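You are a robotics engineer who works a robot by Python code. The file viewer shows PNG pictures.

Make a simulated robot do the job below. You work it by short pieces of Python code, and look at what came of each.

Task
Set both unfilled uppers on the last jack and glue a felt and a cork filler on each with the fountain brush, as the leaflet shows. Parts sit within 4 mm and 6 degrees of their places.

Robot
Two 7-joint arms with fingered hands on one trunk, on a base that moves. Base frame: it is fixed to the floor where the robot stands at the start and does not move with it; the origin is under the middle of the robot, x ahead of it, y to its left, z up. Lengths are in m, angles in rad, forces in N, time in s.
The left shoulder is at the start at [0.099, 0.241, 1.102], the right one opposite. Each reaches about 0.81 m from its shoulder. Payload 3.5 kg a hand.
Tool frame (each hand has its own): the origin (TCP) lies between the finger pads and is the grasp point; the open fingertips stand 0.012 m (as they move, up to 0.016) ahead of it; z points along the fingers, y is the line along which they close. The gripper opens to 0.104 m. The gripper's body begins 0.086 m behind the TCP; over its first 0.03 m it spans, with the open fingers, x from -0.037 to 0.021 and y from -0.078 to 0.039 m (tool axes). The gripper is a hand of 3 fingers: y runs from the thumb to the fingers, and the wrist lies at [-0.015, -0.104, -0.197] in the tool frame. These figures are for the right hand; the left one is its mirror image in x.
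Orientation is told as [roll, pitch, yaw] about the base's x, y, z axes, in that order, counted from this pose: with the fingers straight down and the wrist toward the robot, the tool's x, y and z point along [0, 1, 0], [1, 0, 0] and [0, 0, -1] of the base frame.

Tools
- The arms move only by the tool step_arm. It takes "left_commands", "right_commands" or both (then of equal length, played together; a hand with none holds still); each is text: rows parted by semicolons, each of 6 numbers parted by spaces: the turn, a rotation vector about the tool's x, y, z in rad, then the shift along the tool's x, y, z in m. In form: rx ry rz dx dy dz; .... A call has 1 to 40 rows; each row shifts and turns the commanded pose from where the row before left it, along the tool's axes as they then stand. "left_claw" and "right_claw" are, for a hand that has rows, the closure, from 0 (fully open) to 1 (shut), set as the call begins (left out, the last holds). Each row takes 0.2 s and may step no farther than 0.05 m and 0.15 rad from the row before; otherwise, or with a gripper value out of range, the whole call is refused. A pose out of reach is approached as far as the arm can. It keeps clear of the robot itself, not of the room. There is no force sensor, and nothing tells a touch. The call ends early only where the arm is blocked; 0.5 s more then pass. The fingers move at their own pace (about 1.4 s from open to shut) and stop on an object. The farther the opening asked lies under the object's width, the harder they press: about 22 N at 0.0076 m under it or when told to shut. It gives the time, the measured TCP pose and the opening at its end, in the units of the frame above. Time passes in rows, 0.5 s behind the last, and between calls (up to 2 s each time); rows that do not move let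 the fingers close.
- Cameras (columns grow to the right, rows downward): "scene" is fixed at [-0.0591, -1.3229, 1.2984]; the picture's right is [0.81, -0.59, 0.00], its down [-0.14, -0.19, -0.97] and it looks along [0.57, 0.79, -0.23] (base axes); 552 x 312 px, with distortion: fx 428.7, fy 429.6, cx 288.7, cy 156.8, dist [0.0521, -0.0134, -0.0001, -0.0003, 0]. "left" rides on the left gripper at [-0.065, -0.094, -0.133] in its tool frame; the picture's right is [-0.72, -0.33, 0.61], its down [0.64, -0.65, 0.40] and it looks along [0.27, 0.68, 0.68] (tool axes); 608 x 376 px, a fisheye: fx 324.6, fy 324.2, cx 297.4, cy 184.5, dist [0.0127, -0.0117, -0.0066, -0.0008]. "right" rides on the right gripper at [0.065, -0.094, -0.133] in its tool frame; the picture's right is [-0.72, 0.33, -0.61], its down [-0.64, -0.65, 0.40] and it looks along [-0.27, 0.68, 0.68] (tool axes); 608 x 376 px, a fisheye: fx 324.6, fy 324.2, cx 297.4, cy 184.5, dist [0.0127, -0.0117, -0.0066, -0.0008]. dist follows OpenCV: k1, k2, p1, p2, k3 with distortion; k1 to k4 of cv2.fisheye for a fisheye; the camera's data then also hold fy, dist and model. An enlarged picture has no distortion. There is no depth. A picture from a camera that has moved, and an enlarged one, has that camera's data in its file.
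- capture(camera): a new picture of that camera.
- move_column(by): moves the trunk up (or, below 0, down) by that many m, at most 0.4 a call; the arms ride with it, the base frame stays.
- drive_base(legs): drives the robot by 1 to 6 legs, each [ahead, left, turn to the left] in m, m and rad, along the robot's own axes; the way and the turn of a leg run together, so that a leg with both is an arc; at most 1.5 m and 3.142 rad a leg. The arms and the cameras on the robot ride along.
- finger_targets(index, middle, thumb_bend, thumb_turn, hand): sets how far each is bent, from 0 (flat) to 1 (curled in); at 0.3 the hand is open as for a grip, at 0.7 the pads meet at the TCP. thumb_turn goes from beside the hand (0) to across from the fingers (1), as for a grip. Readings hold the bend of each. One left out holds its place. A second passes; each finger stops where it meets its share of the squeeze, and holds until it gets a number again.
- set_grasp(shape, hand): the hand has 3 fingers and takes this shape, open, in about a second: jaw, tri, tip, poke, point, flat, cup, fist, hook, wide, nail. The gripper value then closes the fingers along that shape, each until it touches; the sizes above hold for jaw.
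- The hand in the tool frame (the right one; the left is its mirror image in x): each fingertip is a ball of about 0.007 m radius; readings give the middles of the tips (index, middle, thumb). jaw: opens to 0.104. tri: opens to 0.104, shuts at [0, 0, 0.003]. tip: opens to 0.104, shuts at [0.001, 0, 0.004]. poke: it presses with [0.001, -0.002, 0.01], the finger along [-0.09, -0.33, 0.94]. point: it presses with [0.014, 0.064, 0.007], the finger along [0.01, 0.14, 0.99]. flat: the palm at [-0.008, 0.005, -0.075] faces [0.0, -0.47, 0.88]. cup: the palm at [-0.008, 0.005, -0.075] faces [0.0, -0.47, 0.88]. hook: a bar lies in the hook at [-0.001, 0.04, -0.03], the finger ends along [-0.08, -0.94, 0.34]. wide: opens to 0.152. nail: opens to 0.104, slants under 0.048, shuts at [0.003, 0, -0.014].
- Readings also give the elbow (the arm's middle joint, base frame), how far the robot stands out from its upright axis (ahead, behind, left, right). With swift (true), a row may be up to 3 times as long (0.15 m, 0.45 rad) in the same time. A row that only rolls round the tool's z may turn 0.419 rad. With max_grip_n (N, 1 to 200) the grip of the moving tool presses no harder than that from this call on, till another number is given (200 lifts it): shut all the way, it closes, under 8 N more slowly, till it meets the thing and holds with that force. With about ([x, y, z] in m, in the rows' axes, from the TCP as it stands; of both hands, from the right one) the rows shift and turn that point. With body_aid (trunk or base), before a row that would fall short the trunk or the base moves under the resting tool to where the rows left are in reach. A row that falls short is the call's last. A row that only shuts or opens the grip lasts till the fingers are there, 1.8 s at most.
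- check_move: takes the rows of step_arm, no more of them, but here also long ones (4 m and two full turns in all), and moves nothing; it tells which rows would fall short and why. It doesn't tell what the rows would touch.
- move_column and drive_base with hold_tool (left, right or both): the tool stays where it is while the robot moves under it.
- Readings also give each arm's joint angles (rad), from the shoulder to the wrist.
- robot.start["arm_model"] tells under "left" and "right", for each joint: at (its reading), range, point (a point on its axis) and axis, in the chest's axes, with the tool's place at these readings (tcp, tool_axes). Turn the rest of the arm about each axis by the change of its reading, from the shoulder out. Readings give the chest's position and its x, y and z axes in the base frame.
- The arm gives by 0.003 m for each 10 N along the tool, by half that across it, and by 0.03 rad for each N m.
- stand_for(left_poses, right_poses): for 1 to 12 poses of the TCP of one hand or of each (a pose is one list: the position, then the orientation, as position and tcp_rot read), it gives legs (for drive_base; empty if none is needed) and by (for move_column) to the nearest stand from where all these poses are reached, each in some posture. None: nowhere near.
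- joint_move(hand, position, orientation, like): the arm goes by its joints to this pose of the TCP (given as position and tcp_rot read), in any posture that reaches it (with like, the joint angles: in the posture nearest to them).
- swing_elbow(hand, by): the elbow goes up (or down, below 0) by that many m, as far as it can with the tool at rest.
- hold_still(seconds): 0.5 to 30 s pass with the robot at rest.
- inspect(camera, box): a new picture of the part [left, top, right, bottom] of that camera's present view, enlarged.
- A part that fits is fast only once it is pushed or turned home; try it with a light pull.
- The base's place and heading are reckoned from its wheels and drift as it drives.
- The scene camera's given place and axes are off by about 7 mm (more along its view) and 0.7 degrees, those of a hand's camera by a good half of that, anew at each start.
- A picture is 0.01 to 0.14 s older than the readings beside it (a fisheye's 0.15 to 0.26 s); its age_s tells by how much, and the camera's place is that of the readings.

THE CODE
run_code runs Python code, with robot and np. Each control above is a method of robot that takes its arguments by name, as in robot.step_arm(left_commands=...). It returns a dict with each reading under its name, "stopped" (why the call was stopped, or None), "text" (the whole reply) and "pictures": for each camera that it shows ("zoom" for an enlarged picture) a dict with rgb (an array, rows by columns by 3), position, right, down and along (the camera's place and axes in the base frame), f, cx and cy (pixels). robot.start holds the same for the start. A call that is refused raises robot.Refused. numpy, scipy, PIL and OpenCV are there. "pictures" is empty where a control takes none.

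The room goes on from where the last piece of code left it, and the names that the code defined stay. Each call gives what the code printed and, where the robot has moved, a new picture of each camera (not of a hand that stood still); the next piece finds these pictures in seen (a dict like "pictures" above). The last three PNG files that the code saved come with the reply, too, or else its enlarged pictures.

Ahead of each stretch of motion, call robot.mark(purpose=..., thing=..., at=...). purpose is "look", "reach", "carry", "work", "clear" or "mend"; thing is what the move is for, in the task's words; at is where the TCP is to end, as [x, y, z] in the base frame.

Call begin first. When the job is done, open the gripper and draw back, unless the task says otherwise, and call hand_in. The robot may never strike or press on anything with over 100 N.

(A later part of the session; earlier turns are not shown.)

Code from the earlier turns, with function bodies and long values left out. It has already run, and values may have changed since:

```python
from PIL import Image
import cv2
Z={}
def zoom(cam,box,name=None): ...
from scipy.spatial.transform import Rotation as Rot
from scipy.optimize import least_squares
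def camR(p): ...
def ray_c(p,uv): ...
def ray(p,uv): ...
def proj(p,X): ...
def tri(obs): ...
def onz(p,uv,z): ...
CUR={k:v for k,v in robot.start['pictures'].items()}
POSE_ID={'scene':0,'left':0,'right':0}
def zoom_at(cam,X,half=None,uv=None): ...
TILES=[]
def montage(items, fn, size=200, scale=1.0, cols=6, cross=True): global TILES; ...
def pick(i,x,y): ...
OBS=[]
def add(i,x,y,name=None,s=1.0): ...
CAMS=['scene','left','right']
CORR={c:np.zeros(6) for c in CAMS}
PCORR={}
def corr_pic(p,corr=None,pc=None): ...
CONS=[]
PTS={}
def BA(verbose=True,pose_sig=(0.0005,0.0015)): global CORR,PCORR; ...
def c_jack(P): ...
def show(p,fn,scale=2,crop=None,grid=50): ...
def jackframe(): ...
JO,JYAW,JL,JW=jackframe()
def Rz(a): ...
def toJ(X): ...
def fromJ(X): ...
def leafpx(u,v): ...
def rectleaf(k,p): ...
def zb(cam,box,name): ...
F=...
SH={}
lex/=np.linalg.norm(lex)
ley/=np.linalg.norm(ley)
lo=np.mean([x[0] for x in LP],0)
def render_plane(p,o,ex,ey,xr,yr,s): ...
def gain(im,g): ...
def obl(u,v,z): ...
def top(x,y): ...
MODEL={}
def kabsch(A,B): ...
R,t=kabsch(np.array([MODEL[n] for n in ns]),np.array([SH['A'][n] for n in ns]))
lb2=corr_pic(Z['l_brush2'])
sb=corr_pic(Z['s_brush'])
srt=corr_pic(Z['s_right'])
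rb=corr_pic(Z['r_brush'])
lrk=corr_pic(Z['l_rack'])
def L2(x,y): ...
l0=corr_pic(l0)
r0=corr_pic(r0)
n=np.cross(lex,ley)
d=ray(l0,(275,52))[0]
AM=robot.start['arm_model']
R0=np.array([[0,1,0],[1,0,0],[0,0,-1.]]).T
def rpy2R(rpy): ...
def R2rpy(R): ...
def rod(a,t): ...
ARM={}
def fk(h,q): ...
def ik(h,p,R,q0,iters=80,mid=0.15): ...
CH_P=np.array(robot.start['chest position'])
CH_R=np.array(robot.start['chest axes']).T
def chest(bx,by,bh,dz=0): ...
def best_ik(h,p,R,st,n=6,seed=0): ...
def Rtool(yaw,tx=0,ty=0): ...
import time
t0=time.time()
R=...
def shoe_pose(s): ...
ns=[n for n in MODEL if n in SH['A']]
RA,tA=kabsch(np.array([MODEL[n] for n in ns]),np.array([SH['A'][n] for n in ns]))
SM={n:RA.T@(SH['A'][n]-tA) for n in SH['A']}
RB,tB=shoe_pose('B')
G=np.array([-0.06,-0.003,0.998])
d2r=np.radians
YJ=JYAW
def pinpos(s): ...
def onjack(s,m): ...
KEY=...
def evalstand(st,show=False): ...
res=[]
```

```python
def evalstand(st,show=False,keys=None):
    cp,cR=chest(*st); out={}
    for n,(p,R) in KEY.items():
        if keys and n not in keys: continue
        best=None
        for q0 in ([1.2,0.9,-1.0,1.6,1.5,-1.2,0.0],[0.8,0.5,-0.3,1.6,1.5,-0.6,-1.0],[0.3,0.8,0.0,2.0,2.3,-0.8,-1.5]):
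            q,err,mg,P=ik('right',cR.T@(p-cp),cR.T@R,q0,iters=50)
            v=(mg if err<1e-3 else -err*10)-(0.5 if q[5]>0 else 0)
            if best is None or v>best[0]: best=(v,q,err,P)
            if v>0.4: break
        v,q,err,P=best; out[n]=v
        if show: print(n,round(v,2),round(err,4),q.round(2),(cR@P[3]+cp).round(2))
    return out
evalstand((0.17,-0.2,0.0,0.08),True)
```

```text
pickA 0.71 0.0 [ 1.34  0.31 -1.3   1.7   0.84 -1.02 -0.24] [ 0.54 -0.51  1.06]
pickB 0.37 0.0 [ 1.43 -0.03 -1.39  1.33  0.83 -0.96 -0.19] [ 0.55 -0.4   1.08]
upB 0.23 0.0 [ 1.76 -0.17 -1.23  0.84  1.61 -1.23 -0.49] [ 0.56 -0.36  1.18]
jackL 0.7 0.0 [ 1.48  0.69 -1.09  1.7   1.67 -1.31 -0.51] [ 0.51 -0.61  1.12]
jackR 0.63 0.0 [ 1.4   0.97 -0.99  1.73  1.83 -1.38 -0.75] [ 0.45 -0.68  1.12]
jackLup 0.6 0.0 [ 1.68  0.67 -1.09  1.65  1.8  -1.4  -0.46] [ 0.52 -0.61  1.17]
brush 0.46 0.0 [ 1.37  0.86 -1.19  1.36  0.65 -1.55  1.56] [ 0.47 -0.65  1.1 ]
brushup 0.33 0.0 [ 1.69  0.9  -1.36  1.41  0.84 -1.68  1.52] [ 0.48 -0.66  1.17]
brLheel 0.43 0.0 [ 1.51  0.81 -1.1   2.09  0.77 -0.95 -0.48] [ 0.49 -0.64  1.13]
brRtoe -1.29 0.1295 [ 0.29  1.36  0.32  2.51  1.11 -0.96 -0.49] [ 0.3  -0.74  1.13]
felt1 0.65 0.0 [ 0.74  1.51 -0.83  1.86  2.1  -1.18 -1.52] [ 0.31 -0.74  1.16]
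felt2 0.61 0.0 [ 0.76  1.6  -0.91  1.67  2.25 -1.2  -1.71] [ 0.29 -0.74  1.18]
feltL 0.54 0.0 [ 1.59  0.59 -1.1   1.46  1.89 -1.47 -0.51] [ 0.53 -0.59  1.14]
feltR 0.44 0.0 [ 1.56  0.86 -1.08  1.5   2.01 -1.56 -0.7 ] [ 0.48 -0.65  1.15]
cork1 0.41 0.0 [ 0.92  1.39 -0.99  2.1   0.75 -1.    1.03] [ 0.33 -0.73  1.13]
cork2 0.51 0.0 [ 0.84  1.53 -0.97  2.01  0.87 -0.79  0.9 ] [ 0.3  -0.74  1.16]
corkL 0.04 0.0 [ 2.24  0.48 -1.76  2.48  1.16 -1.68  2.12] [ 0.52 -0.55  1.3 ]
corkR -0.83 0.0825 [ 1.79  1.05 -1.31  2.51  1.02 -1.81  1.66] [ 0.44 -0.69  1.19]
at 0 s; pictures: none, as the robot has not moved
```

```python
KEY['upB']=(RB@G+tB+[-0.01,-0.03,0.11],Rtool(YJ+d2r(90),0,d2r(-18)))
KEY['brRtoe']=(onjack(-1,[-0.187+0.063,0,1.03+0.09]),Rtool(YJ+d2r(90),0,d2r(-55)))
KEY['brLtoe']=(onjack(1,[-0.187+0.063,0,1.03+0.09]),Rtool(YJ+d2r(90),0,d2r(-55)))
res=[]
ks=['pickB','upB','brush','brushup','brRtoe','corkL','corkR','felt2']
for bx in [0.04,0.08,0.12]:
  for by in [-0.06,-0.12,-0.18]:
    for bh in [-0.128,0.0,0.2]:
      for dz in [0,0.1]:
        o=evalstand((bx,by,bh,dz),keys=ks); k=sorted(o,key=o.get); res.append((round(float(o[k[0]]),2),bx,by,bh,dz,k[0],k[1],round(float(o[k[1]]),2)))
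for r in sorted(res,reverse=True)[:20]: print(r)
```

```text
(0.22, 0.08, -0.18, 0.0, 0, 'corkR', 'pickB', 0.28)
(0.2, 0.04, -0.18, 0.2, 0, 'corkR', 'corkL', 0.3)
(0.14, 0.12, -0.18, -0.128, 0, 'pickB', 'upB', 0.17)
(0.13, 0.12, -0.06, 0.0, 0, 'corkL', 'corkR', 0.16)
(0.12, 0.08, -0.18, 0.0, 0.1, 'corkR', 'brRtoe', 0.19)
(0.1, 0.12, -0.12, 0.0, 0, 'corkR', 'corkL', 0.16)
(0.1, 0.08, -0.12, 0.2, 0, 'corkR', 'corkL', 0.13)
(0.09, 0.12, -0.18, -0.128, 0.1, 'corkR', 'pickB', 0.11)
(0.09, 0.04, -0.18, 0.2, 0.1, 'corkR', 'brRtoe', 0.2)
(0.08, 0.12, -0.18, 0.0, 0, 'corkR', 'brRtoe', 0.18)
(0.06, 0.08, -0.18, 0.2, 0, 'corkR', 'corkL', 0.19)
(-0.02, 0.12, -0.06, 0.0, 0.1, 'brush', 'corkL', 0.02)
(-0.02, 0.12, -0.12, -0.128, 0, 'brushup', 'corkR', 0.2)
(-0.05, 0.12, -0.12, -0.128, 0.1, 'brush', 'corkR', 0.09)
(-0.06, 0.08, -0.06, 0.2, 0, 'brushup', 'corkL', 0.11)
(-0.07, 0.12, -0.06, 0.2, 0, 'corkL', 'corkR', 0.07)
(-0.07, 0.08, -0.12, 0.2, 0.1, 'corkR', 'corkL', 0.01)
(-0.08, 0.12, -0.12, 0.0, 0.1, 'corkR', 'corkL', 0.06)
(-0.09, 0.12, -0.12, 0.2, 0, 'corkR', 'corkL', -0.02)
(-0.1, 0.08, -0.06, 0.2, 0.1, 'brush', 'felt2', -0.05)
at 0 s; pictures: none, as the robot has not moved
```

```python
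evalstand((0.09,-0.18,0.0,0.0),True)
def pose6(p,R): return [float(a) for a in np.r_[p,R2rpy(R)]]
r=robot.stand_for(right_poses=[pose6(*KEY[k]) for k in ['pickA','pickB','upB','jackL','jackR','brush','brLheel','brRtoe','felt2','feltL','corkL','corkR']])
print(r['text'])
```

```text
pickA 0.66 0.0 [ 1.54  0.26 -1.21  1.4   1.15 -1.04 -0.52] [ 0.48 -0.47  1.04]
pickB 0.31 0.0 [ 1.64 -0.09 -1.3   0.98  1.17 -0.95 -0.54] [ 0.48 -0.37  1.06]
upB 0.33 0.0 [ 1.86 -0.07 -1.21  0.88  1.47 -1.19 -0.62] [ 0.49 -0.37  1.13]
jackL 0.52 0.0 [ 1.73  0.5  -1.1   1.18  1.8  -1.49 -0.75] [ 0.46 -0.54  1.1 ]
jackR 0.43 0.0 [ 1.72  0.75 -1.09  1.2   1.9  -1.58 -0.93] [ 0.43 -0.61  1.1 ]
jackLup 0.4 0.0 [ 1.92  0.44 -1.12  1.02  1.87 -1.61 -0.75] [ 0.47 -0.53  1.15]
brush 0.55 0.0 [ 1.63  0.57 -1.16  0.73  0.63 -1.45  1.22] [ 0.46 -0.56  1.07]
brushup 0.45 0.0 [ 1.86  0.52 -1.21  0.62  0.69 -1.56  1.09] [ 0.46 -0.55  1.13]
brLheel 0.86 0.0 [ 1.69  0.67 -1.03  1.66  1.09 -0.94 -0.84] [ 0.44 -0.59  1.09]
brRtoe 0.28 0.0 [ 1.44  1.12 -0.56  2.23  1.41 -1.21 -0.72] [ 0.33 -0.69  1.07]
felt1 0.44 0.0 [ 1.18  1.28 -0.88  1.55  2.04 -1.57 -1.41] [ 0.29 -0.7   1.05]
felt2 0.38 0.0 [ 1.16  1.33 -0.85  1.34  2.05 -1.63 -1.54] [ 0.27 -0.71  1.06]
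feltL 0.29 0.0 [ 1.86  0.32 -1.12  0.74  1.93 -1.72 -0.81] [ 0.48 -0.49  1.13]
feltR 0.19 0.0 [ 1.88  0.55 -1.19  0.78  2.02 -1.82 -0.96] [ 0.46 -0.56  1.14]
cork1 0.7 0.0 [ 1.26  1.22 -1.    1.81  1.   -1.17  0.72] [ 0.3  -0.7   1.05]
cork2 0.8 0.0 [ 1.18  1.32 -0.93  1.72  1.12 -1.07  0.54] [ 0.28 -0.71  1.06]
corkL 0.35 0.0 [ 2.25  0.61 -1.59  2.17  1.23 -1.64  1.65] [ 0.43 -0.57  1.22]
corkR 0.19 0.0 [ 1.97  1.02 -1.26  2.33  1.17 -1.71  1.34] [ 0.37 -0.66  1.14]
brLtoe 0.3 0.0 [ 1.7   0.78 -0.89  2.21  1.12 -1.31 -0.41] [ 0.42 -0.62  1.1 ]
legs: [[0.15, -0.15, 0.0], [0.0, 0.0, 0.262]]
by: -0.1
at 0 s; pictures: scene
```

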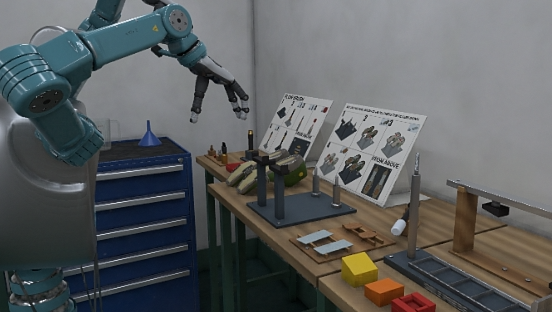

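```python
KL={'pickA':(RA@G+tA,RA@Rtool(d2r(-90))),'pickB':(RB@G+tB,RB@Rtool(d2r(-90))),
 'jackL':(onjack(1,G),Rtool(YJ-d2r(90))),'jackR':(onjack(-1,G),Rtool(YJ-d2r(90))),'jackRup':(onjack(-1,G)+[0,0,0.05],Rtool(YJ-d2r(90)))}
def evalleft(st,show=False):
    cp,cR=chest(*st); out={}
    for n,(p,R) in KL.items():
        best=None
        for q0 in ([1.2,0.9,-1.0,1.6,-1.5,1.2,2.0],[0.8,0.5,-0.3,1.6,-1.5,0.6,1.5]):
            q,err,mg,P=ik('left',cR.T@(p-cp),cR.T@R,q0,iters=50)
            v=(mg if err<1e-3 else -err*10)-(0.5 if q[5]<0 else 0)
            if best is None or v>best[0]: best=(v,q,err,P)
            if v>0.3: break
        v,q,err,P=best; out['L'+n]=v
        if show: print('L',n,round(v,2),round(err,4),q.round(2),(cR@P[3]+cp).round(2))
    return out
res=[]
ks=['brush','brushup','brRtoe','brLtoe','corkL','corkR','felt2','feltL','feltR']
for bx in [0.08,0.12,0.16]:
  for by in [-0.26,-0.33,-0.40]:
    for bh in [-0.25,-0.128,0.05]:
      for dz in [0,0.1]:
        st=(bx,by,bh,dz); o=evalstand(st,keys=ks); o.update(evalleft(st)); k=sorted(o,key=o.get); res.append((round(float(o[k[0]]),2),bx,by,bh,dz,k[0],k[1],round(float(o[k[1]]),2)))
for r in sorted(res,reverse=True)[:14]: print(r)
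```

```text
(0.25, 0.12, -0.26, -0.128, 0, 'brRtoe', 'corkR', 0.26)
(0.22, 0.16, -0.26, -0.25, 0, 'brRtoe', 'LjackR', 0.24)
(0.2, 0.12, -0.4, 0.05, 0, 'brushup', 'brRtoe', 0.24)
(0.17, 0.12, -0.33, -0.128, 0.1, 'brRtoe', 'feltL', 0.22)
(0.16, 0.16, -0.33, -0.128, 0, 'brRtoe', 'brushup', 0.24)
(0.14, 0.16, -0.33, -0.25, 0.1, 'feltL', 'brRtoe', 0.14)
(0.14, 0.12, -0.33, 0.05, 0, 'brRtoe', 'LjackRup', 0.2)
(0.13, 0.16, -0.4, 0.05, 0, 'brRtoe', 'brushup', 0.2)
(0.12, 0.12, -0.26, -0.128, 0.1, 'brRtoe', 'corkR', 0.16)
(0.11, 0.16, -0.26, -0.128, 0, 'brRtoe', 'corkR', 0.13)
(0.1, 0.16, -0.4, -0.128, 0, 'feltL', 'corkL', 0.12)
(0.1, 0.12, -0.4, 0.05, 0.1, 'brRtoe', 'brushup', 0.24)
(0.09, 0.16, -0.26, -0.25, 0.1, 'brRtoe', 'corkR', 0.14)
(0.07, 0.16, -0.4, -0.128, 0.1, 'corkL', 'brRtoe', 0.15)
at 0 s; pictures: none, as the robot has not moved
```

```python
TG=d2r(8)
KL={'pickA':(RA@G+tA,RA@Rtool(d2r(-90),0,TG)),'pickB':(RB@G+tB,RB@Rtool(d2r(-90),0,TG)),
 'jackL':(onjack(1,G),Rtool(YJ-d2r(90),0,TG)),'jackR':(onjack(-1,G),Rtool(YJ-d2r(90),0,TG)),'jackRup':(onjack(-1,G)+[0,0,0.05],Rtool(YJ-d2r(90),0,TG))}
print(KL['jackL'][1][:,2])
for st in [(0.12,-0.28,-0.128,0),(0.12,-0.28,-0.128,0.06)]:
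    evalleft(st,True); evalstand(st,True,keys=ks+['felt1','cork1','brLheel'])
r=robot.stand_for(left_poses=[pose6(*KL[k]) for k in KL],right_poses=[pose6(*KEY[k]) for k in ['brush','brLheel','brRtoe','felt2','feltL','corkL','corkR']])
print(r['text'])
```

```text
[ 0.138  -0.0178 -0.9903]
L pickA 0.65 0.0 [ 1.29  0.99 -0.98  1.87 -1.65  0.96  2.11] [0.45 0.16 1.03]
L pickB 0.79 0.0 [ 1.21  1.17 -0.89  1.72 -1.34  0.98  1.72] [0.41 0.2  1.04]
L jackL 0.53 0.0 [ 1.83  0.46 -1.31  1.41 -1.31  1.25  2.47] [0.54 0.02 1.12]
L jackR 0.44 0.0 [ 1.86  0.13 -1.33  1.18 -1.39  1.2   2.56] [ 0.55 -0.08  1.13]
L jackRup 0.46 0.0 [ 1.97  0.1  -1.35  1.1  -1.28  1.25  2.54] [ 0.54 -0.09  1.16]
brush 0.4 0.0 [ 1.67  0.33 -1.31  0.89  0.7  -1.61  1.47] [ 0.47 -0.64  1.07]
brushup 0.32 0.0 [ 1.9   0.3  -1.4   0.81  0.86 -1.69  1.37] [ 0.47 -0.63  1.14]
brLheel 0.67 0.0 [ 1.8   0.27 -1.18  1.55  0.9  -0.95 -0.6 ] [ 0.47 -0.62  1.11]
brRtoe 0.26 0.0 [ 1.74  0.69 -0.92  2.26  1.14 -1.3  -0.37] [ 0.41 -0.74  1.1 ]
felt1 0.57 0.0 [ 1.3   1.03 -1.01  1.8   1.92 -1.44 -1.07] [ 0.32 -0.8   1.03]
felt2 0.53 0.0 [ 1.23  1.16 -0.93  1.7   1.97 -1.47 -1.19] [ 0.28 -0.81  1.04]
feltL 0.31 0.0 [ 1.9  -0.09 -1.1   0.54  1.86 -1.63 -0.77] [ 0.49 -0.52  1.15]
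feltR 0.32 0.0 [ 1.85  0.27 -1.15  0.89  1.97 -1.68 -0.75] [ 0.47 -0.62  1.13]
cork1 0.57 0.0 [ 1.44  0.89 -1.22  1.94  0.85 -1.37  1.01] [ 0.36 -0.77  1.04]
corkL 0.41 0.0 [ 2.32  0.11 -1.61  1.91  1.3  -1.6   1.8 ] [ 0.45 -0.57  1.25]
corkR 0.29 0.0 [ 2.28  0.51 -1.58  2.22  1.27 -1.61  1.7 ] [ 0.41 -0.69  1.23]
brLtoe 0.44 0.0 [ 1.96  0.37 -1.22  2.07  0.98 -1.26 -0.11] [ 0.46 -0.65  1.16]
L pickA 0.68 0.0 [ 1.15  0.97 -0.99  1.83 -1.71  0.86  2.05] [0.44 0.16 1.06]
L pickB 0.83 0.0 [ 1.08  1.15 -0.9   1.69 -1.35  0.87  1.63] [0.4  0.19 1.08]
L jackL 0.54 0.0 [ 1.68  0.47 -1.28  1.46 -1.43  1.2   2.46] [0.54 0.02 1.14]
L jackR 0.44 0.0 [ 1.71  0.15 -1.31  1.24 -1.52  1.15  2.56] [ 0.55 -0.08  1.14]
L jackRup 0.44 0.0 [ 1.83  0.14 -1.33  1.2  -1.41  1.19  2.57] [ 0.55 -0.08  1.18]
brush 0.48 0.0 [ 1.54  0.3  -1.24  0.85  0.58 -1.53  1.48] [ 0.46 -0.63  1.1 ]
brushup 0.36 0.0 [ 1.77  0.33 -1.36  0.88  0.78 -1.65  1.44] [ 0.47 -0.64  1.16]
brLheel 0.7 0.0 [ 1.67  0.3  -1.23  1.61  0.77 -0.89 -0.54] [ 0.47 -0.63  1.14]
brRtoe 0.16 0.0 [ 1.51  0.7  -0.91  2.35  0.96 -1.28 -0.38] [ 0.4  -0.74  1.11]
felt1 0.65 0.0 [ 1.16  1.   -1.    1.76  1.84 -1.36 -1.16] [ 0.31 -0.79  1.07]
felt2 0.62 0.0 [ 1.08  1.13 -0.91  1.66  1.9  -1.39 -1.28] [ 0.28 -0.81  1.08]
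feltL 0.38 0.0 [ 1.76 -0.03 -1.14  0.7   1.83 -1.54 -0.75] [ 0.49 -0.54  1.16]
feltR 0.4 0.0 [ 1.72  0.31 -1.14  0.98  1.91 -1.6  -0.77] [ 0.47 -0.63  1.15]
cork1 0.61 0.0 [ 1.26  0.86 -1.18  1.9   0.71 -1.29  1.01] [ 0.35 -0.77  1.06]
corkL 0.4 0.0 [ 2.18  0.1  -1.67  1.98  1.15 -1.61  1.9 ] [ 0.47 -0.57  1.27]
corkR 0.22 0.0 [ 2.12  0.51 -1.64  2.29  1.08 -1.62  1.79] [ 0.43 -0.69  1.25]
brLtoe 0.35 0.0 [ 1.65  0.32 -1.13  2.16  0.75 -1.37 -0.2 ] [ 0.47 -0.64  1.13]
legs: [[0.225, -0.225, 0.0], [0.0, 0.0, -0.262]]
by: 0.0
at 0 s; pictures: scene
```

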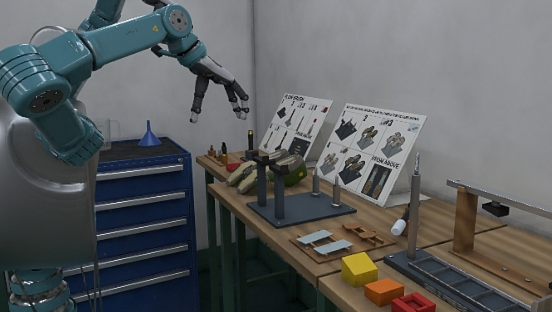

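```python
ST=dict(robot.start)
def upd(r):
    for k,v in r.items():
        if k not in('pictures','text'): ST[k]=v
    if r.get('stopped'): print('STOPPED',r['stopped'])
    return r
PID=[0]
def snap(cams=('scene','left','right')):
    PID[0]+=1
    for c in cams:
        r=upd(robot.capture(camera=c)); p=r['pictures'][c]; p['cam']=c
        POSE_ID[c]=PID[0]; p['pid']=PID[0]; CUR[c]=p
robot.mark(purpose='reach',thing='uppers and last jack',at=[0.52,-0.40,1.336])
r=upd(robot.drive_base(legs=[[0.147,-0.266,-0.128]]))
print(r['text'])
```

```text
time: 2.4
left_position: [0.5202, -0.4028, 1.3357]
left_tcp_rot: [0.0, -0.001, -0.134]
left_opening: 0.1038
left_shape: jaw
left_bend: [0.3, 0.3, 0.3, 0.97]
left_fingertips: [[-0.0063, 0.0581, 0.0027], [0.0108, 0.0593, 0.0042], [-0.0007, -0.059, 0.0023]]
left_joint angles: [2.784, -0.239, -1.201, 0.735, -1.546, 2.005, -2.1]
left_elbow: [0.3955, -0.1643, 1.3489]
right_position: [0.4352, -0.7516, 1.158]
right_tcp_rot: [0.0, 0.002, -0.135]
right_opening: 0.1035
right_shape: jaw
right_bend: [0.3, 0.3, 0.3, 0.97]
right_fingertips: [[0.0057, 0.0578, 0.0028], [-0.0111, 0.0591, 0.0035], [-0.0002, -0.0593, 0.002]]
right_joint angles: [0.942, 2.206, -0.192, 1.984, 2.136, -1.255, 0.234]
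right_elbow: [0.0689, -0.756, 1.2522]
trunk travel left (down, up): [-0.2, 0.554]
robot x, y, heading: [0.1295, -0.2736, -0.132]
stands out: [0.479, 0.24, 0.304, 0.558]
chest position: [0.2078, -0.2837, 1.1067]
chest axes: [[0.9664, -0.1299, -0.2216], [0.1333, 0.9911, 0.0002], [0.2196, -0.0298, 0.9751]]
at 2 s; pictures: scene, right, left
```

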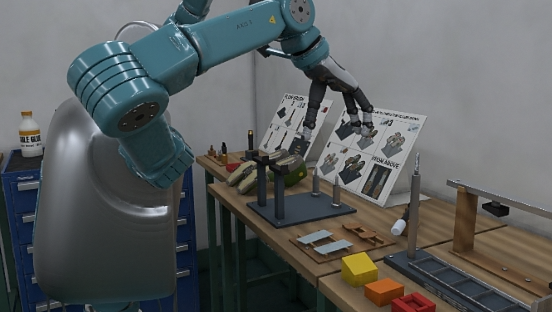

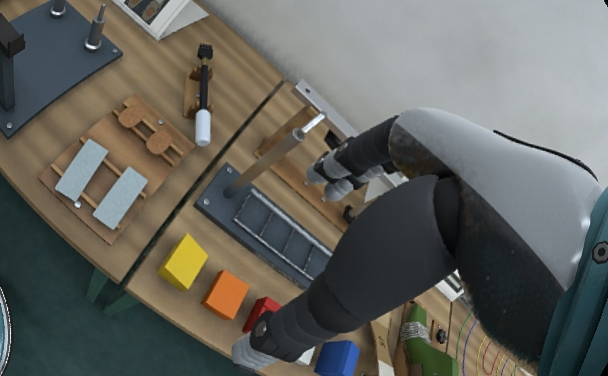

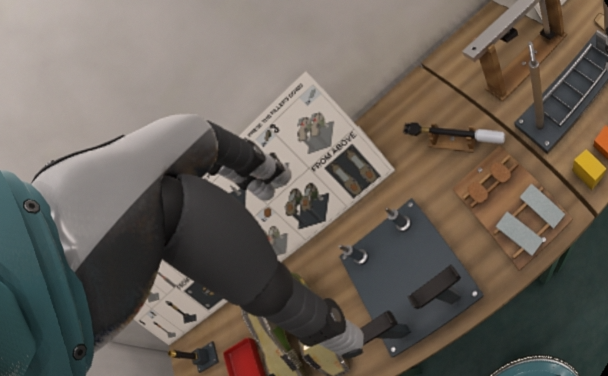

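```python
snap()
BASEOFF=np.zeros(3)
def corr_pic(p,corr=None,pc=None,bo=None):
    corr=CORR[p['cam']] if corr is None else corr
    q=dict(p); R=camR(p)
    U,_,Vt=np.linalg.svd(R); R=U@Vt
    R2=R@Rot.from_rotvec(corr[3:]).as_matrix(); pos=p['position']+R@corr[:3]
    if pc is None: pc=PCORR.get((p['cam'],p.get('pid')),None)
    if pc is not None and p['cam']!='scene':
        R2=Rot.from_rotvec(pc[3:]).as_matrix()@R2; pos=pos+pc[:3]
    if p['cam']=='scene' or p['pid']==0:
        bo=BASEOFF if bo is None else bo
        Rb=Rz(bo[2]); R2=Rb@R2; pos=Rb@pos+[bo[0],bo[1],0]
    q['position']=pos; q['right'],q['down'],q['along']=R2.T
    return q
def BA(verbose=True,pose_sig=(0.0005,0.0015),only=None):
    global CORR,PCORR,BASEOFF
    names=sorted({o[0] for o in OBS})
    for n in names:
        if n not in PTS: PTS[n]=tri([(corr_pic(p),uv) for m,p,uv,s in OBS if m==n])[0]
    keyof=lambda p:(p['cam'],p['pid'] if p['cam']!='scene' else 0)
    keys=sorted({keyof(o[1]) for o in OBS}); rep={keyof(o[1]):o[1] for o in OBS}
    pids=[k for k in keys if k[0]!='scene']; npd=len(pids)
    x0=np.concatenate([CORR[c] for c in CAMS]+[BASEOFF]+[PCORR.get(k,np.zeros(6)) for k in pids]+[PTS[n] for n in names])
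    def unpack(x):
        C={c:x[6*i:6*i+6] for i,c in enumerate(CAMS)}
        PC={k:x[21+6*i:27+6*i] for i,k in enumerate(pids)}
        P={n:x[21+6*npd+3*i:24+6*npd+3*i] for i,n in enumerate(names)}
        return C,x[18:21],PC,P
    rays=np.array([ray_c(p,uv)[0] for n,p,uv,s in OBS]); w=np.array([p['f']/s for n,p,uv,s in OBS])
    ki=np.array([keys.index(keyof(o[1])) for o in OBS]); ni=np.array([names.index(o[0]) for o in OBS])
    Rn=[]; 
    for k in keys:
        U,_,Vt=np.linalg.svd(camR(rep[k])); Rn.append(U@Vt)
    Rn=np.array(Rn); pn=np.array([rep[k]['position'] for k in keys]); old=np.array([k[1]==0 for k in keys])
    def f(x):
        C,bo,PC,P=unpack(x)
        c=np.array([C[k[0]] for k in keys]); pc=np.array([PC.get(k,np.zeros(6)) for k in keys])
        R2=Rot.from_rotvec(pc[:,3:]).as_matrix()@Rn@Rot.from_rotvec(c[:,3:]).as_matrix()
        pos=pn+np.einsum('kij,kj->ki',Rn,c[:,:3])+pc[:,:3]
        Rb=Rz(bo[2]); R2[old]=Rb@R2[old]; pos[old]=pos[old]@Rb.T+[bo[0],bo[1],0]
        X=x[21+6*npd:].reshape(-1,3)
        d=np.einsum('ki,kij->kj',X[ni]-pos[ki],R2[ki]); d/=np.linalg.norm(d,axis=1,keepdims=True)
        r=[(np.cross(d,rays)*w[:,None]).ravel()]
        for cc in CAMS:
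            sp,sr_=(0.007/1.2,0.012/1.2) if cc=='scene' else (0.004/1.2,0.007/1.2)
            r+=[C[cc][:3]/sp,C[cc][3:]/sr_]
        r.append(bo/[0.015,0.015,0.02])
        r.append((x[21:21+6*npd].reshape(-1,6)/([pose_sig[0]]*3+[pose_sig[1]]*3)).ravel())
        for g in CONS: r.append(np.array(g(P)))
        return np.concatenate(r)
    sol=least_squares(f,x0,x_scale=1e-3)
    C,bo,PC,P=unpack(sol.x); CORR=C; PCORR.update(PC); PTS.update(P); BASEOFF=bo
    r=sol.fun[:3*len(OBS)].reshape(-1,3)
    sd=np.sqrt(np.diag(np.linalg.inv(sol.jac.T@sol.jac))); SC,_,_,SD=unpack(sd)
    if verbose:
        for c in CAMS: print(c,C[c],'sd',SC[c])
        print('base',bo)
        for n in names:
            if only is None or n in only: print(n,P[n],'sd',SD[n])
        bad=[(o[0],o[1]['cam'],o[1]['pid'],round(float(np.linalg.norm(e)),1)) for o,e in zip(OBS,r) if np.linalg.norm(e)>2.5]
        print('rms',np.sqrt((r**2).sum(1).mean()),bad)
def visible(cam,X,m=8):
    p=corr_pic(CUR[cam]); 
    if np.dot(np.array(X)-p['position'],p['along'])<0.01: return False
    u,v=proj(p,X)[0]; H,W=p['rgb'].shape[:2]; return m<u<W-m and m<v<H-m
def tiles(cams,pts,fn='m.png',half=40,**k):
    items=[]
    for cam in cams:
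        for n,X in pts.items():
            if not visible(cam,X,3): continue
            z=zoom_at(cam,None,half=half,uv=proj(corr_pic(CUR[cam]),X)[0]); items.append((n,z,proj(corr_pic(z),X)[0]))
    montage(items,fn,**k)
PTS['br_scr']=np.array([0.7983,-0.6411,0.861]); PTS['post']=np.array([0.6466,-0.7728,1.1])
FIX=['scr_farL','scr_farR','scr_nearL','scr_nearR','pinL','pinR','rk_scrFar','rk_scrNear','br_scr','post']
tiles(['left','right'],{n:PTS[n] for n in FIX})
```

```text
at 2 s; pictures: m.png
```

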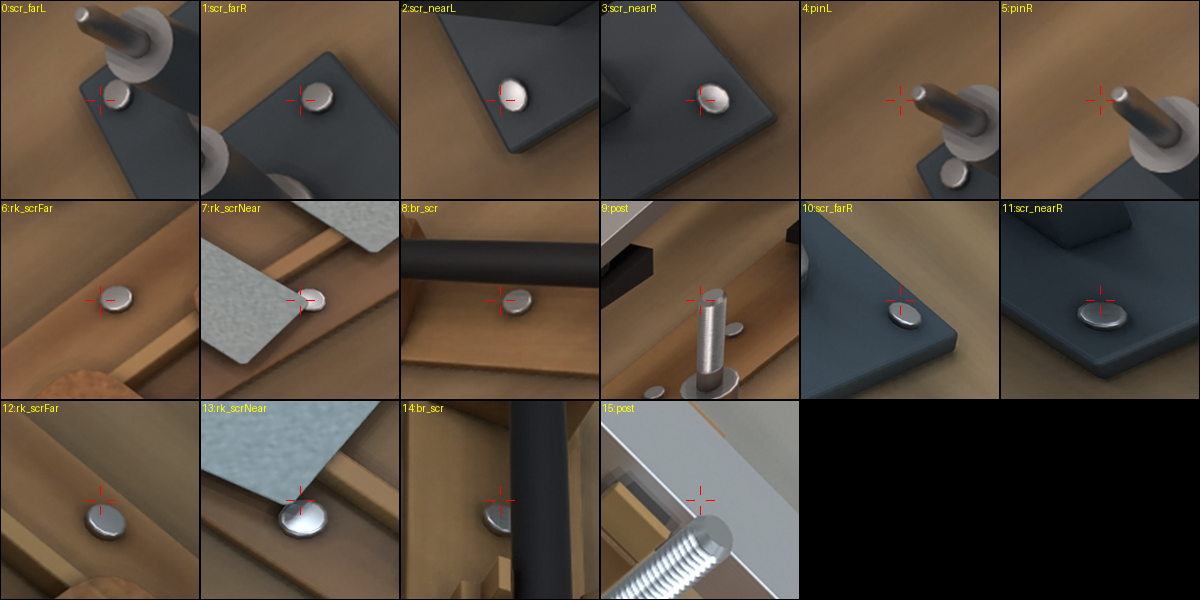

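```python
for i,xy in {0:(116,94),1:(317,96),2:(513,94),3:(713,97),4:(918,92),5:(1119,93),6:(116,297),7:(311,298),8:(517,300),9:(713,295),10:(905,313),11:(1102,313),12:(106,519),13:(303,516),15:(712,536)}.items(): add(i,*xy,s=1.0 if i not in(9,15) else 2)
OBS.append(('br_scr',Z['l_brush2'],np.array(L2(467,446)),1.0))
OBS.append(('post',Z['s_right'],np.array((578/2.2,53/2.2)),1.0))
# shoe features of the first stand go into the same fit
for s in 'AB':
    for n,(a,b) in F[s].items():
        if n in('spot','tL','tR') or (s=='A' and n in('wR','wL','cc')): continue
        OBS.append((s+n,Z['l_shoe'+s],np.array(a)/1.7,1.5)); OBS.append((s+n,Z['r_shoes'],np.array(b)/1.7,1.5))
for n,(a,b) in {'pR1i':((319,207),(824,370)),'pR1o':((355,181),(866,416)),'pL1i':((238,265),(733,268)),'pL1o':((200,289),(691,218)),'pRbo':((241,127),(927,293)),'wR':((467,351),(637,510)),'wL':((331,444),(477,333)),'cc':((497,318),(722,636))}.items():
    OBS.append(('A'+n,Z['l_shoeA'],np.array(a)/1.7,1.5)); OBS.append(('A'+n,Z['r_heels'],np.array(b)/1.7,2))
BA(only=FIX)
JO,JYAW,JL2,JW2=jackframe(); print(JO,np.degrees(JYAW),JL2,JW2,toJ(PTS['pinL']),toJ(PTS['pinR']))
def shoe_fit(s):
    ns=[n for n in SM if s+n in PTS and n not in('spot','tL','tR')]
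    R,t=kabsch(np.array([SM[n] for n in ns]),np.array([PTS[s+n] for n in ns]))
    print(s,Rot.from_matrix(R).as_euler('ZYX',degrees=True),R@G+t,max(np.linalg.norm(R@SM[n]+t-PTS[s+n]) for n in ns))
    return R,t
RA,tA=shoe_fit('A'); RB,tB=shoe_fit('B')
```

```text
scene [-0.003   0.005   0.0012  0.0033 -0.0127  0.0021] sd [0.0041 0.0034 0.0053 0.0022 0.0034 0.0022]
left [ 0.      0.     -0.0069  0.0028  0.0025  0.0038] sd [0.0027 0.0025 0.0023 0.003  0.0033 0.0027]
right [-0.0009 -0.0032  0.0054 -0.0011 -0.0071  0.0016] sd [0.0023 0.0023 0.0023 0.003  0.0025 0.0028]
base [ 0.0001 -0.0014 -0.0039]
br_scr [ 0.7939 -0.643   0.8618] sd [0.0046 0.0031 0.0048]
pinL [ 0.7514 -0.3182  0.9584] sd [0.0038 0.0035 0.0033]
pinR [ 0.7361 -0.4325  0.9585] sd [0.0037 0.0032 0.0033]
post [ 0.6442 -0.7769  1.0985] sd [0.0032 0.0026 0.0028]
rk_scrFar [ 0.6938 -0.6221  0.8617] sd [0.0036 0.0028 0.0036]
rk_scrNear [ 0.5002 -0.5965  0.8618] sd [0.0029 0.0026 0.0036]
scr_farL [ 0.7829 -0.2872  0.8655] sd [0.0042 0.0038 0.0036]
scr_farR [ 0.7585 -0.4708  0.8655] sd [0.0039 0.0031 0.0036]
scr_nearL [ 0.5523 -0.2565  0.8654] sd [0.0033 0.0036 0.0037]
scr_nearR [ 0.5277 -0.44    0.8654] sd [0.003  0.0029 0.0036]
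rms 0.4208497892440946 []
[ 0.6554 -0.3636  0.8655] -7.592467862223225 0.23274546418251657 0.18515647368532795 [0.0892 0.0577 0.9584] [ 0.0892 -0.0576  0.9585]
A [ -7.6564 -26.1528   0.1688] [ 0.7244 -0.1547  0.9105] 0.0004240705765476163
B [ -7.6658 -26.5515  -0.279 ] [ 0.7381 -0.0513  0.9111] 0.000585521445731677
at 2 s; pictures: none, as the robot has not moved
```

```python
def chest_now(): 
    R=np.array(ST['chest axes']).T; U,_,Vt=np.linalg.svd(R); return np.array(ST['chest position']),U@Vt
def tcp(h): return np.array(ST[h+'_position']),rpy2R(ST[h+'_tcp_rot'])
def qnow(h): return np.array(ST[h+'_joint angles'])
def ikw(h,p,R,q0=None,**k):
    cp,cR=chest_now(); q,err,mg,P=ik(h,cR.T@(p-cp),cR.T@R,qnow(h) if q0 is None else q0,**k); return q,err,mg,P@cR.T+cp
def fkw(h,q):
    cp,cR=chest_now(); t,R,P,A=fk(h,q); return cR@t+cp,cR@R,P@cR.T+cp
RG=Rtool(d2r(-90),0,TG)   # hand in the upper's frame
gA=RA@G+tA; preA=gA+np.array([-0.06,0.008,0.17]); RpreA=RA@Rtool(d2r(-90),0,d2r(-2))
qA,err,mg,P=ikw('left',preA,RpreA,[1.4,1.0,-1.0,1.8,-1.5,1.0,2.1]); print(qA,err,mg,P[3])
for s in np.linspace(0,1,11):
    t,R,P=fkw('left',qnow('left')*(1-s)+qA*s); print(round(s,1),t,R[:,2],'elbow',P[3],'cam',t+R@[-0.065,-0.094,-0.133])
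```

```text
[ 2.0089  1.0289 -1.2803  1.8786 -1.196   1.2374  2.3555] 3.6006182089177476e-16 0.6346349086098251 [0.4634 0.1709 1.1486]
0.0 [ 0.518  -0.4015  1.3361] [ 0.0003 -0.0001 -1.    ] elbow [ 0.3935 -0.1644  1.3476] cam [ 0.4161 -0.4533  1.4691]
0.1 [ 0.5541 -0.3989  1.3391] [-0.0343 -0.3304 -0.9432] elbow [ 0.4231 -0.1311  1.3432] cam [ 0.4784 -0.4308  1.4941]
0.2 [ 0.5928 -0.3885  1.3398] [ 0.011  -0.6102 -0.7922] elbow [ 0.4497 -0.0964  1.3328] cam [ 0.5431 -0.3898  1.508 ]
0.3 [ 0.632  -0.3689  1.3348] [ 0.1377 -0.7926 -0.594 ] elbow [ 0.4724 -0.0608  1.3171] cam [ 0.6037 -0.3328  1.5041]
0.4 [ 0.6686 -0.3403  1.321 ] [ 0.3261 -0.8527 -0.4082] elbow [ 0.4901 -0.0248  1.2971] cam [ 0.653  -0.266   1.4791]
0.5 [ 0.6989 -0.3048  1.2964] [ 0.5371 -0.792  -0.2902] elbow [0.5019 0.0111 1.2736] cam [ 0.6843 -0.1972  1.4342]
0.6 [ 0.719  -0.2657  1.2612] [ 0.7193 -0.6379 -0.2753] elbow [0.5074 0.0464 1.248 ] cam [ 0.6937 -0.1349  1.3751]
0.7 [ 0.7258 -0.2271  1.2175] [ 0.8211 -0.436  -0.3684] elbow [0.5063 0.0806 1.2215] cam [ 0.6808 -0.0857  1.3109]
0.8 [ 0.718  -0.1926  1.1695] [ 0.805  -0.2401 -0.5424] elbow [0.4984 0.1131 1.1952] cam [ 0.6495 -0.0535  1.2514]
0.9 [ 0.6966 -0.1653  1.1222] [ 0.6597 -0.1002 -0.7448] elbow [0.4839 0.1434 1.1705] cam [ 0.6074 -0.0389  1.2047]
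1.0 [ 0.6644 -0.1467  1.0805] [ 0.4059 -0.0516 -0.9125] elbow [0.4634 0.1709 1.1486] cam [ 0.564  -0.0388  1.1755]
at 2 s; pictures: none, as the robot has not moved
```

```python
def fl(a): return [float(x) for x in a]
robot.mark(purpose='reach',thing='first unfilled upper',at=fl(gA))
r=upd(robot.joint_move(hand='left',position=fl(preA),orientation=fl(R2rpy(RpreA)),like=fl(qA)))
print(r['text'])
CMD={'left':(preA.copy(),RpreA.copy()),'right':tcp('right')}
```

```text
time: 7.5
left_position: [0.6656, -0.1462, 1.08]
left_tcp_rot: [0.421, 0.002, -1.702]
left_opening: 0.1038
left_shape: jaw
left_bend: [0.3, 0.3, 0.3, 0.97]
left_fingertips: [[-0.0063, 0.0581, 0.0027], [0.0108, 0.0593, 0.0042], [-0.0007, -0.059, 0.0023]]
left_joint angles: [2.0, 1.031, -1.271, 1.883, -1.199, 1.239, 2.36]
left_elbow: [0.4632, 0.1714, 1.148]
right_position: [0.4351, -0.7519, 1.1582]
right_tcp_rot: [0.0, 0.002, -0.135]
right_opening: 0.1035
right_shape: jaw
right_bend: [0.3, 0.3, 0.3, 0.97]
right_fingertips: [[0.0057, 0.0578, 0.0028], [-0.0111, 0.0591, 0.0035], [-0.0002, -0.0593, 0.002]]
right_joint angles: [0.942, 2.204, -0.194, 1.986, 2.135, -1.253, 0.236]
right_elbow: [0.0716, -0.7587, 1.2503]
trunk travel left (down, up): [-0.2, 0.554]
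robot x, y, heading: [0.1297, -0.274, -0.132]
stands out: [0.535, 0.24, 0.556, 0.558]
chest position: [0.2089, -0.2848, 1.1066]
chest axes: [[0.9667, -0.1301, -0.2205], [0.1334, 0.9911, 0.0001], [0.2185, -0.0295, 0.9754]]
at 8 s; pictures: scene, left
```

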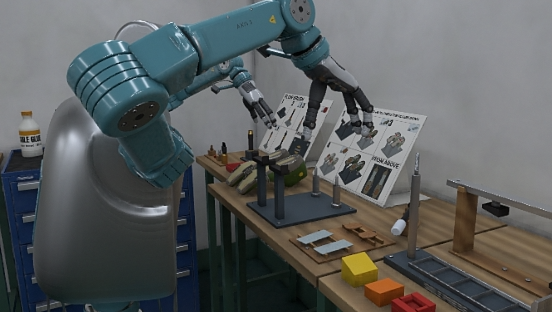

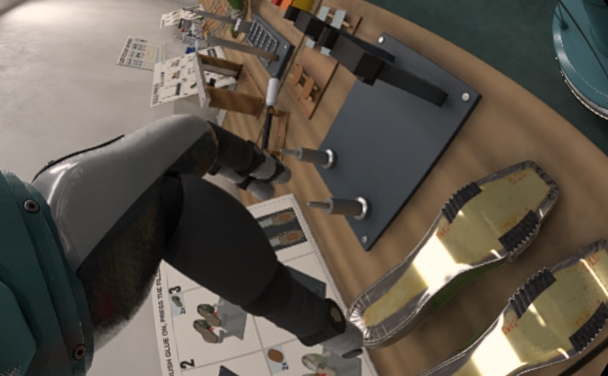

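```python
snap(('left','scene'))
pts={n:PTS[n] for n in ['scr_farL','scr_nearL','scr_nearR','pinL','pinR','rk_scrFar','post','AsRb','AsRf','AsLb','AsLf','AwR','AwL','ApR1i','ApL1i','ApL1o','BsRb','BsRf']}
tiles(['left'],pts,half=50)
```

```text
at 8 s; pictures: m.png
```

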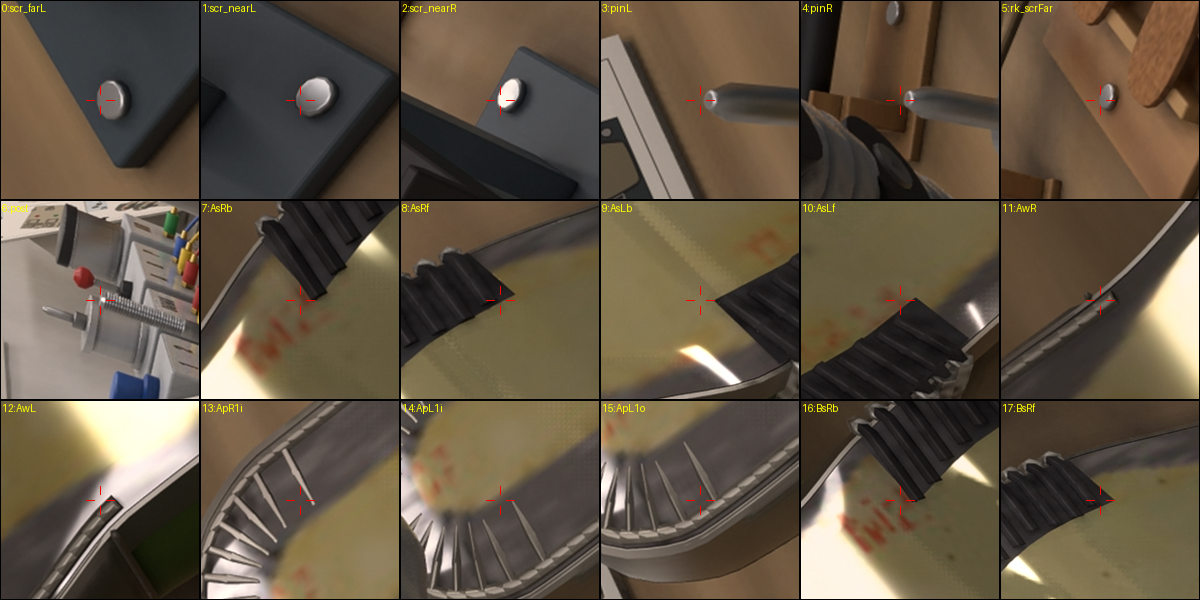

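```python
for i,xy in {0:(110,99),1:(316,94),2:(509,95),3:(711,99),4:(909,97),5:(1107,95),6:(103,299),7:(315,300),8:(515,293),9:(714,300),10:(916,298),11:(1115,294),12:(116,500),13:(314,504),14:(514,502),15:(714,499),16:(916,500),17:(1115,500)}.items(): add(i,*xy,s=1.0 if i<6 else 2)
OBS.append(('br_scr',TILES[4][1],pick(4,894,13)[2],1.5))
BA(only=FIX)
JO,JYAW,JL2,JW2=jackframe(); print(JO,np.degrees(JYAW),JL2,JW2,toJ(PTS['pinL']),toJ(PTS['pinR']))
RA,tA=shoe_fit('A'); RB,tB=shoe_fit('B')
from scipy.spatial.transform import Slerp
def rows_from(poses,start):
    p,R=start; out=[]
    for p2,R2 in poses:
        out.append(np.r_[Rot.from_matrix(R.T@R2).as_rotvec(),R.T@(p2-p)]); p,R=p2,R2
    return '; '.join(' '.join(f'{a:.5f}' for a in r) for r in out)
def seg(a,b,n,ease=False):
    sl=Slerp([0,1],Rot.from_matrix([a[1],b[1]])); s=np.arange(1,n+1)/n
    if ease=='out': s=1-(1-s)**1.6
    elif ease=='in': s=s**1.6
    elif ease: s=0.5*s+0.5*(3*s**2-2*s**3)
    return [(a[0]*(1-x)+b[0]*x,sl(min(x,1)).as_matrix()) for x in s]
gA=RA@G+tA; RgA=RA@RG
path=seg(CMD['left'],(gA+RgA@[0,0,-0.055],RgA),6,True)
r=robot.check_move(left_commands=rows_from(path,CMD['left'])); print(r)
```

```text
scene [-0.0024  0.0051  0.0017  0.0031 -0.0141  0.0027] sd [0.0038 0.0031 0.0039 0.0019 0.0028 0.0019]
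left [-0.0005  0.0007 -0.0065  0.0012  0.002   0.0036] sd [0.0017 0.0013 0.0019 0.0022 0.0016 0.0021]
right [-0.002  -0.0039  0.0051 -0.001  -0.008   0.0009] sd [0.0017 0.0017 0.002  0.0023 0.0022 0.0023]
base [-0.0001 -0.0012 -0.004 ]
br_scr [ 0.7953 -0.6418  0.8587] sd [0.0014 0.0014 0.0027]
pinL [ 0.7513 -0.3162  0.9576] sd [0.0009 0.0009 0.0024]
pinR [ 0.736  -0.4306  0.9577] sd [0.0009 0.001  0.0024]
post [ 0.6449 -0.7755  1.0976] sd [0.0015 0.0015 0.0023]
rk_scrFar [ 0.6936 -0.6204  0.861 ] sd [0.0011 0.0012 0.0025]
rk_scrNear [ 0.5    -0.5949  0.8611] sd [0.0011 0.0013 0.0025]
scr_farL [ 0.7826 -0.2851  0.8648] sd [0.0011 0.001  0.0025]
scr_farR [ 0.7583 -0.4689  0.8648] sd [0.0011 0.001  0.0025]
scr_nearL [ 0.5516 -0.2546  0.8647] sd [0.0011 0.0011 0.0025]
scr_nearR [ 0.5274 -0.4382  0.8647] sd [0.001  0.0011 0.0025]
rms 0.4735781090191198 []
[ 0.655  -0.3617  0.8647] -7.539262091774963 0.23293542251865584 0.18529603613071072 [0.0895 0.0578 0.9576] [ 0.0894 -0.0577  0.9577]
A [ -7.4963 -25.9524  -0.0808] [ 0.7236 -0.1528  0.9101] 0.0012446037396987599
B [ -7.5443 -26.4128  -0.4707] [ 0.7372 -0.0493  0.9107] 0.0006860522147694017
{'stopped': None, 'text': 'every row is in reach\nleft fingertips at the last pose, as now bent (base frame): [[0.682, -0.206, 0.95], [0.697, -0.209, 0.959], [0.702, -0.09, 0.954]]', 'every row is in reach': '', 'left fingertips at the last pose, as now bent (base frame)': [[0.682, -0.206, 0.95], [0.697, -0.209, 0.959], [0.702, -0.09, 0.954]], 'pictures': {}}
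at 8 s; pictures: scene
```

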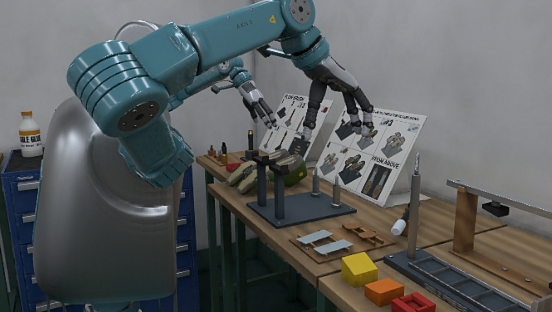

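```python
p_,R_=path[-1]; print((p_+np.array(ST['left_fingertips'])@R_.T))
def tips_w(h):
    p,R=tcp(h); return p+np.array(ST[h+'_fingertips'])@R.T
def draw_ball(im,q,X,r,col,sc=1.0):
    d=X-q['position']; L=np.linalg.norm(d); d/=L; a=np.cross(d,[0.3,0.2,1]); a/=np.linalg.norm(a); b=np.cross(d,a)
    for t in np.linspace(0,2*np.pi,40):
        u,v=proj(q,X+r*L/np.sqrt(L*L-r*r)*(np.cos(t)*a+np.sin(t)*b))[0]*sc
        cv2.circle(im,(int(round(u)),int(round(v))),1,col,-1)
def finger_views(h,cam,fn,half=45):
    T=tips_w(h); ims=[]
    for X in [(T[0]+T[1])/2,T[2]]:
        z=zoom_at(cam,None,half=half,uv=proj(corr_pic(CUR[cam]),X)[0]); q=corr_pic(z); im=gain(z['rgb'],1.3).copy()
        for Y,c in zip(T,[(255,0,0),(0,255,0),(0,0,255)]): draw_ball(im,q,Y,0.007,c)
        ims.append(im)
    Image.fromarray(np.hstack(ims)).save(fn)
finger_views('left','left','a.png')
snap(('right',)); finger_views('right','right','b.png'); finger_views('right','scene','c.png',half=22)
```

```text
[[ 0.6818 -0.2059  0.95  ]
 [ 0.6966 -0.209   0.9583]
 [ 0.7016 -0.0903  0.9533]]
at 8 s; pictures: a.png, b.png, c.png
```

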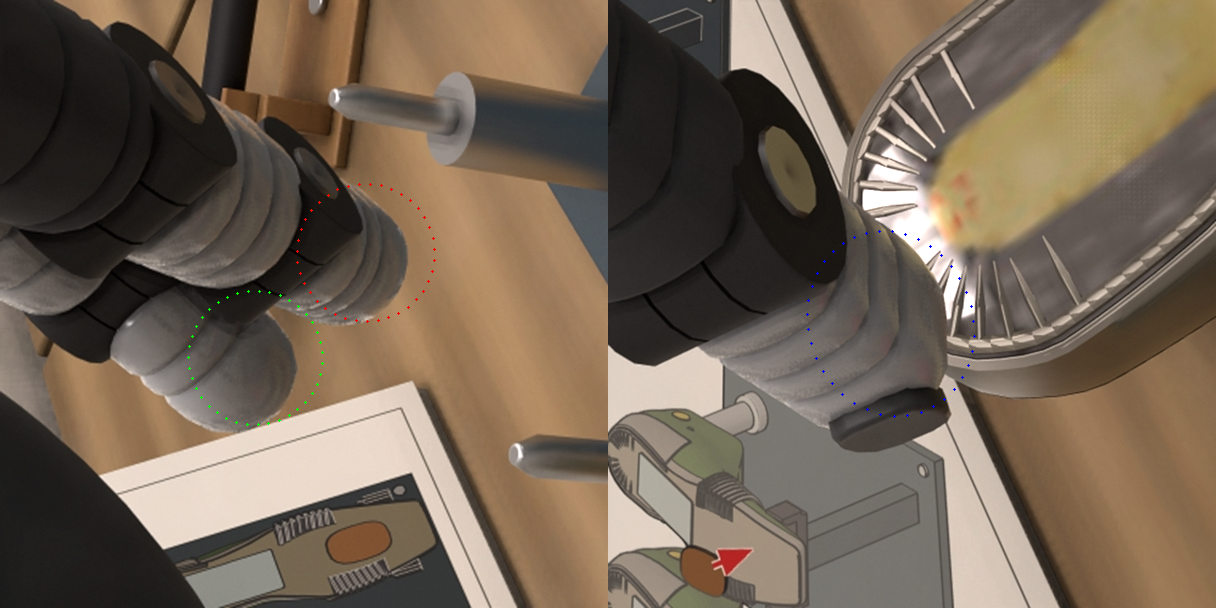

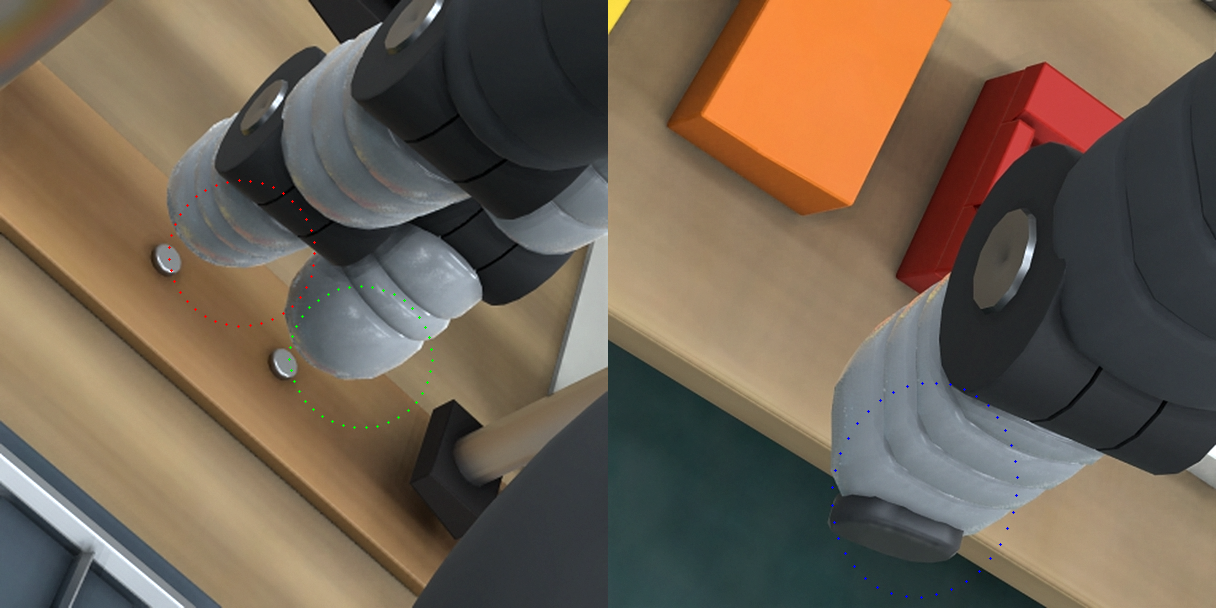

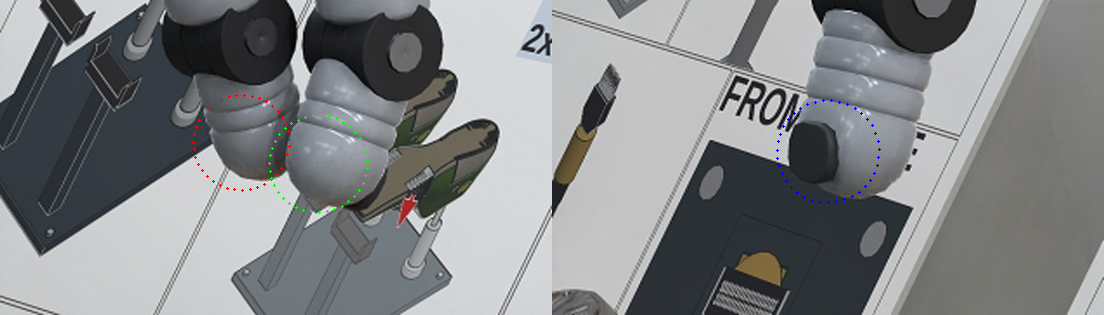

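```python
FT={}
def addtip(h,cam,which,uv,half,k,s):
    T=tips_w(h); X=[(T[0]+T[1])/2,T[2]][which]
    z=zoom_at(cam,None,half=half,uv=proj(corr_pic(CUR[cam]),X)[0]); n=f'tip{h[0]}{k}'
    OBS.append((n,z,np.array(uv,float),s)); FT[n]=(T[k],tcp(h)[1],h,k); PTS[n]=T[k].copy()
addtip('left','left',0,(343,260),45,0,3); addtip('left','left',0,(234,364),45,1,3)
addtip('right','right',0,(231,203),45,0,3); addtip('right','right',0,(349,316),45,1,3)
addtip('right','scene',0,(251,137),22,0,3); addtip('right','scene',0,(334,162),22,1,3); addtip('right','scene',1,(316,150),22,2,5)
def c_tips(P):
    r=[]; off={}
    for n,(X,R,h,k) in FT.items():
        o=R.T@(P[n]-X)*([-1,1,1] if h=='left' else 1); off[n]=o; r+=list(o/0.001)
    for k in (0,1): r+=list((off[f'tipl{k}']-off[f'tipr{k}'])/0.0006)
    return r
CONS.append(c_tips)
BA(only=FIX)
for n,(X,R,h,k) in FT.items(): print(n,R.T@(PTS[n]-X))
JO,JYAW,JL2,JW2=jackframe(); print(JO,np.degrees(JYAW),JL2,JW2,toJ(PTS['pinL']),toJ(PTS['pinR']))
RA,tA=shoe_fit('A'); RB,tB=shoe_fit('B')
```

```text
scene [-0.005   0.0052 -0.007   0.0013 -0.0112  0.0021] sd [0.0025 0.0014 0.0027 0.0014 0.0021 0.0018]
left [ 0.0012  0.0008 -0.0088  0.0015  0.002   0.005 ] sd [0.0007 0.0008 0.0012 0.0017 0.0014 0.0016]
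right [-0.0013 -0.0002  0.004  -0.0018 -0.0083  0.0018] sd [0.0009 0.0008 0.0011 0.0022 0.002  0.0018]
base [-0.001   0.0019 -0.0043]
br_scr [ 0.7935 -0.643   0.8564] sd [0.001  0.0011 0.0012]
pinL [ 0.7502 -0.316   0.9556] sd [0.0006 0.0008 0.0007]
pinR [ 0.7345 -0.431   0.9557] sd [0.0006 0.0007 0.0007]
post [ 0.642  -0.7773  1.0966] sd [0.001  0.0009 0.0009]
rk_scrFar [ 0.6914 -0.6215  0.8586] sd [0.0007 0.0008 0.0008]
rk_scrNear [ 0.497  -0.5957  0.8588] sd [0.0007 0.0007 0.0008]
scr_farL [ 0.7816 -0.2848  0.8623] sd [0.0007 0.0009 0.0008]
scr_farR [ 0.7568 -0.4694  0.8623] sd [0.0007 0.0008 0.0008]
scr_nearL [ 0.5495 -0.2537  0.8622] sd [0.0007 0.0008 0.0008]
scr_nearR [ 0.5248 -0.4383  0.8622] sd [0.0006 0.0007 0.0008]
rms 0.541943940261755 []
tipl0 [ 0.0001 -0.0001 -0.0002]
tipl1 [0.0004 0.0002 0.0001]
tipr0 [ 0.0004 -0.     -0.0003]
tipr1 [-0.0003  0.0001  0.0004]
tipr2 [-0.0009  0.0014  0.0003]
[ 0.6532 -0.3616  0.8622] -7.625189269381308 0.23415242107735923 0.18624845740216894 [0.0901 0.058  0.9556] [ 0.0898 -0.0581  0.9557]
A [ -7.586  -25.9976  -0.1707] [ 0.7225 -0.1517  0.9079] 0.0014376072520847613
B [ -7.6937 -26.4893  -0.2843] [ 0.736  -0.0477  0.9087] 0.0008285761671044413
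at 8 s; pictures: 125_zoom.png, 126_zoom.png, 127_zoom.png
```

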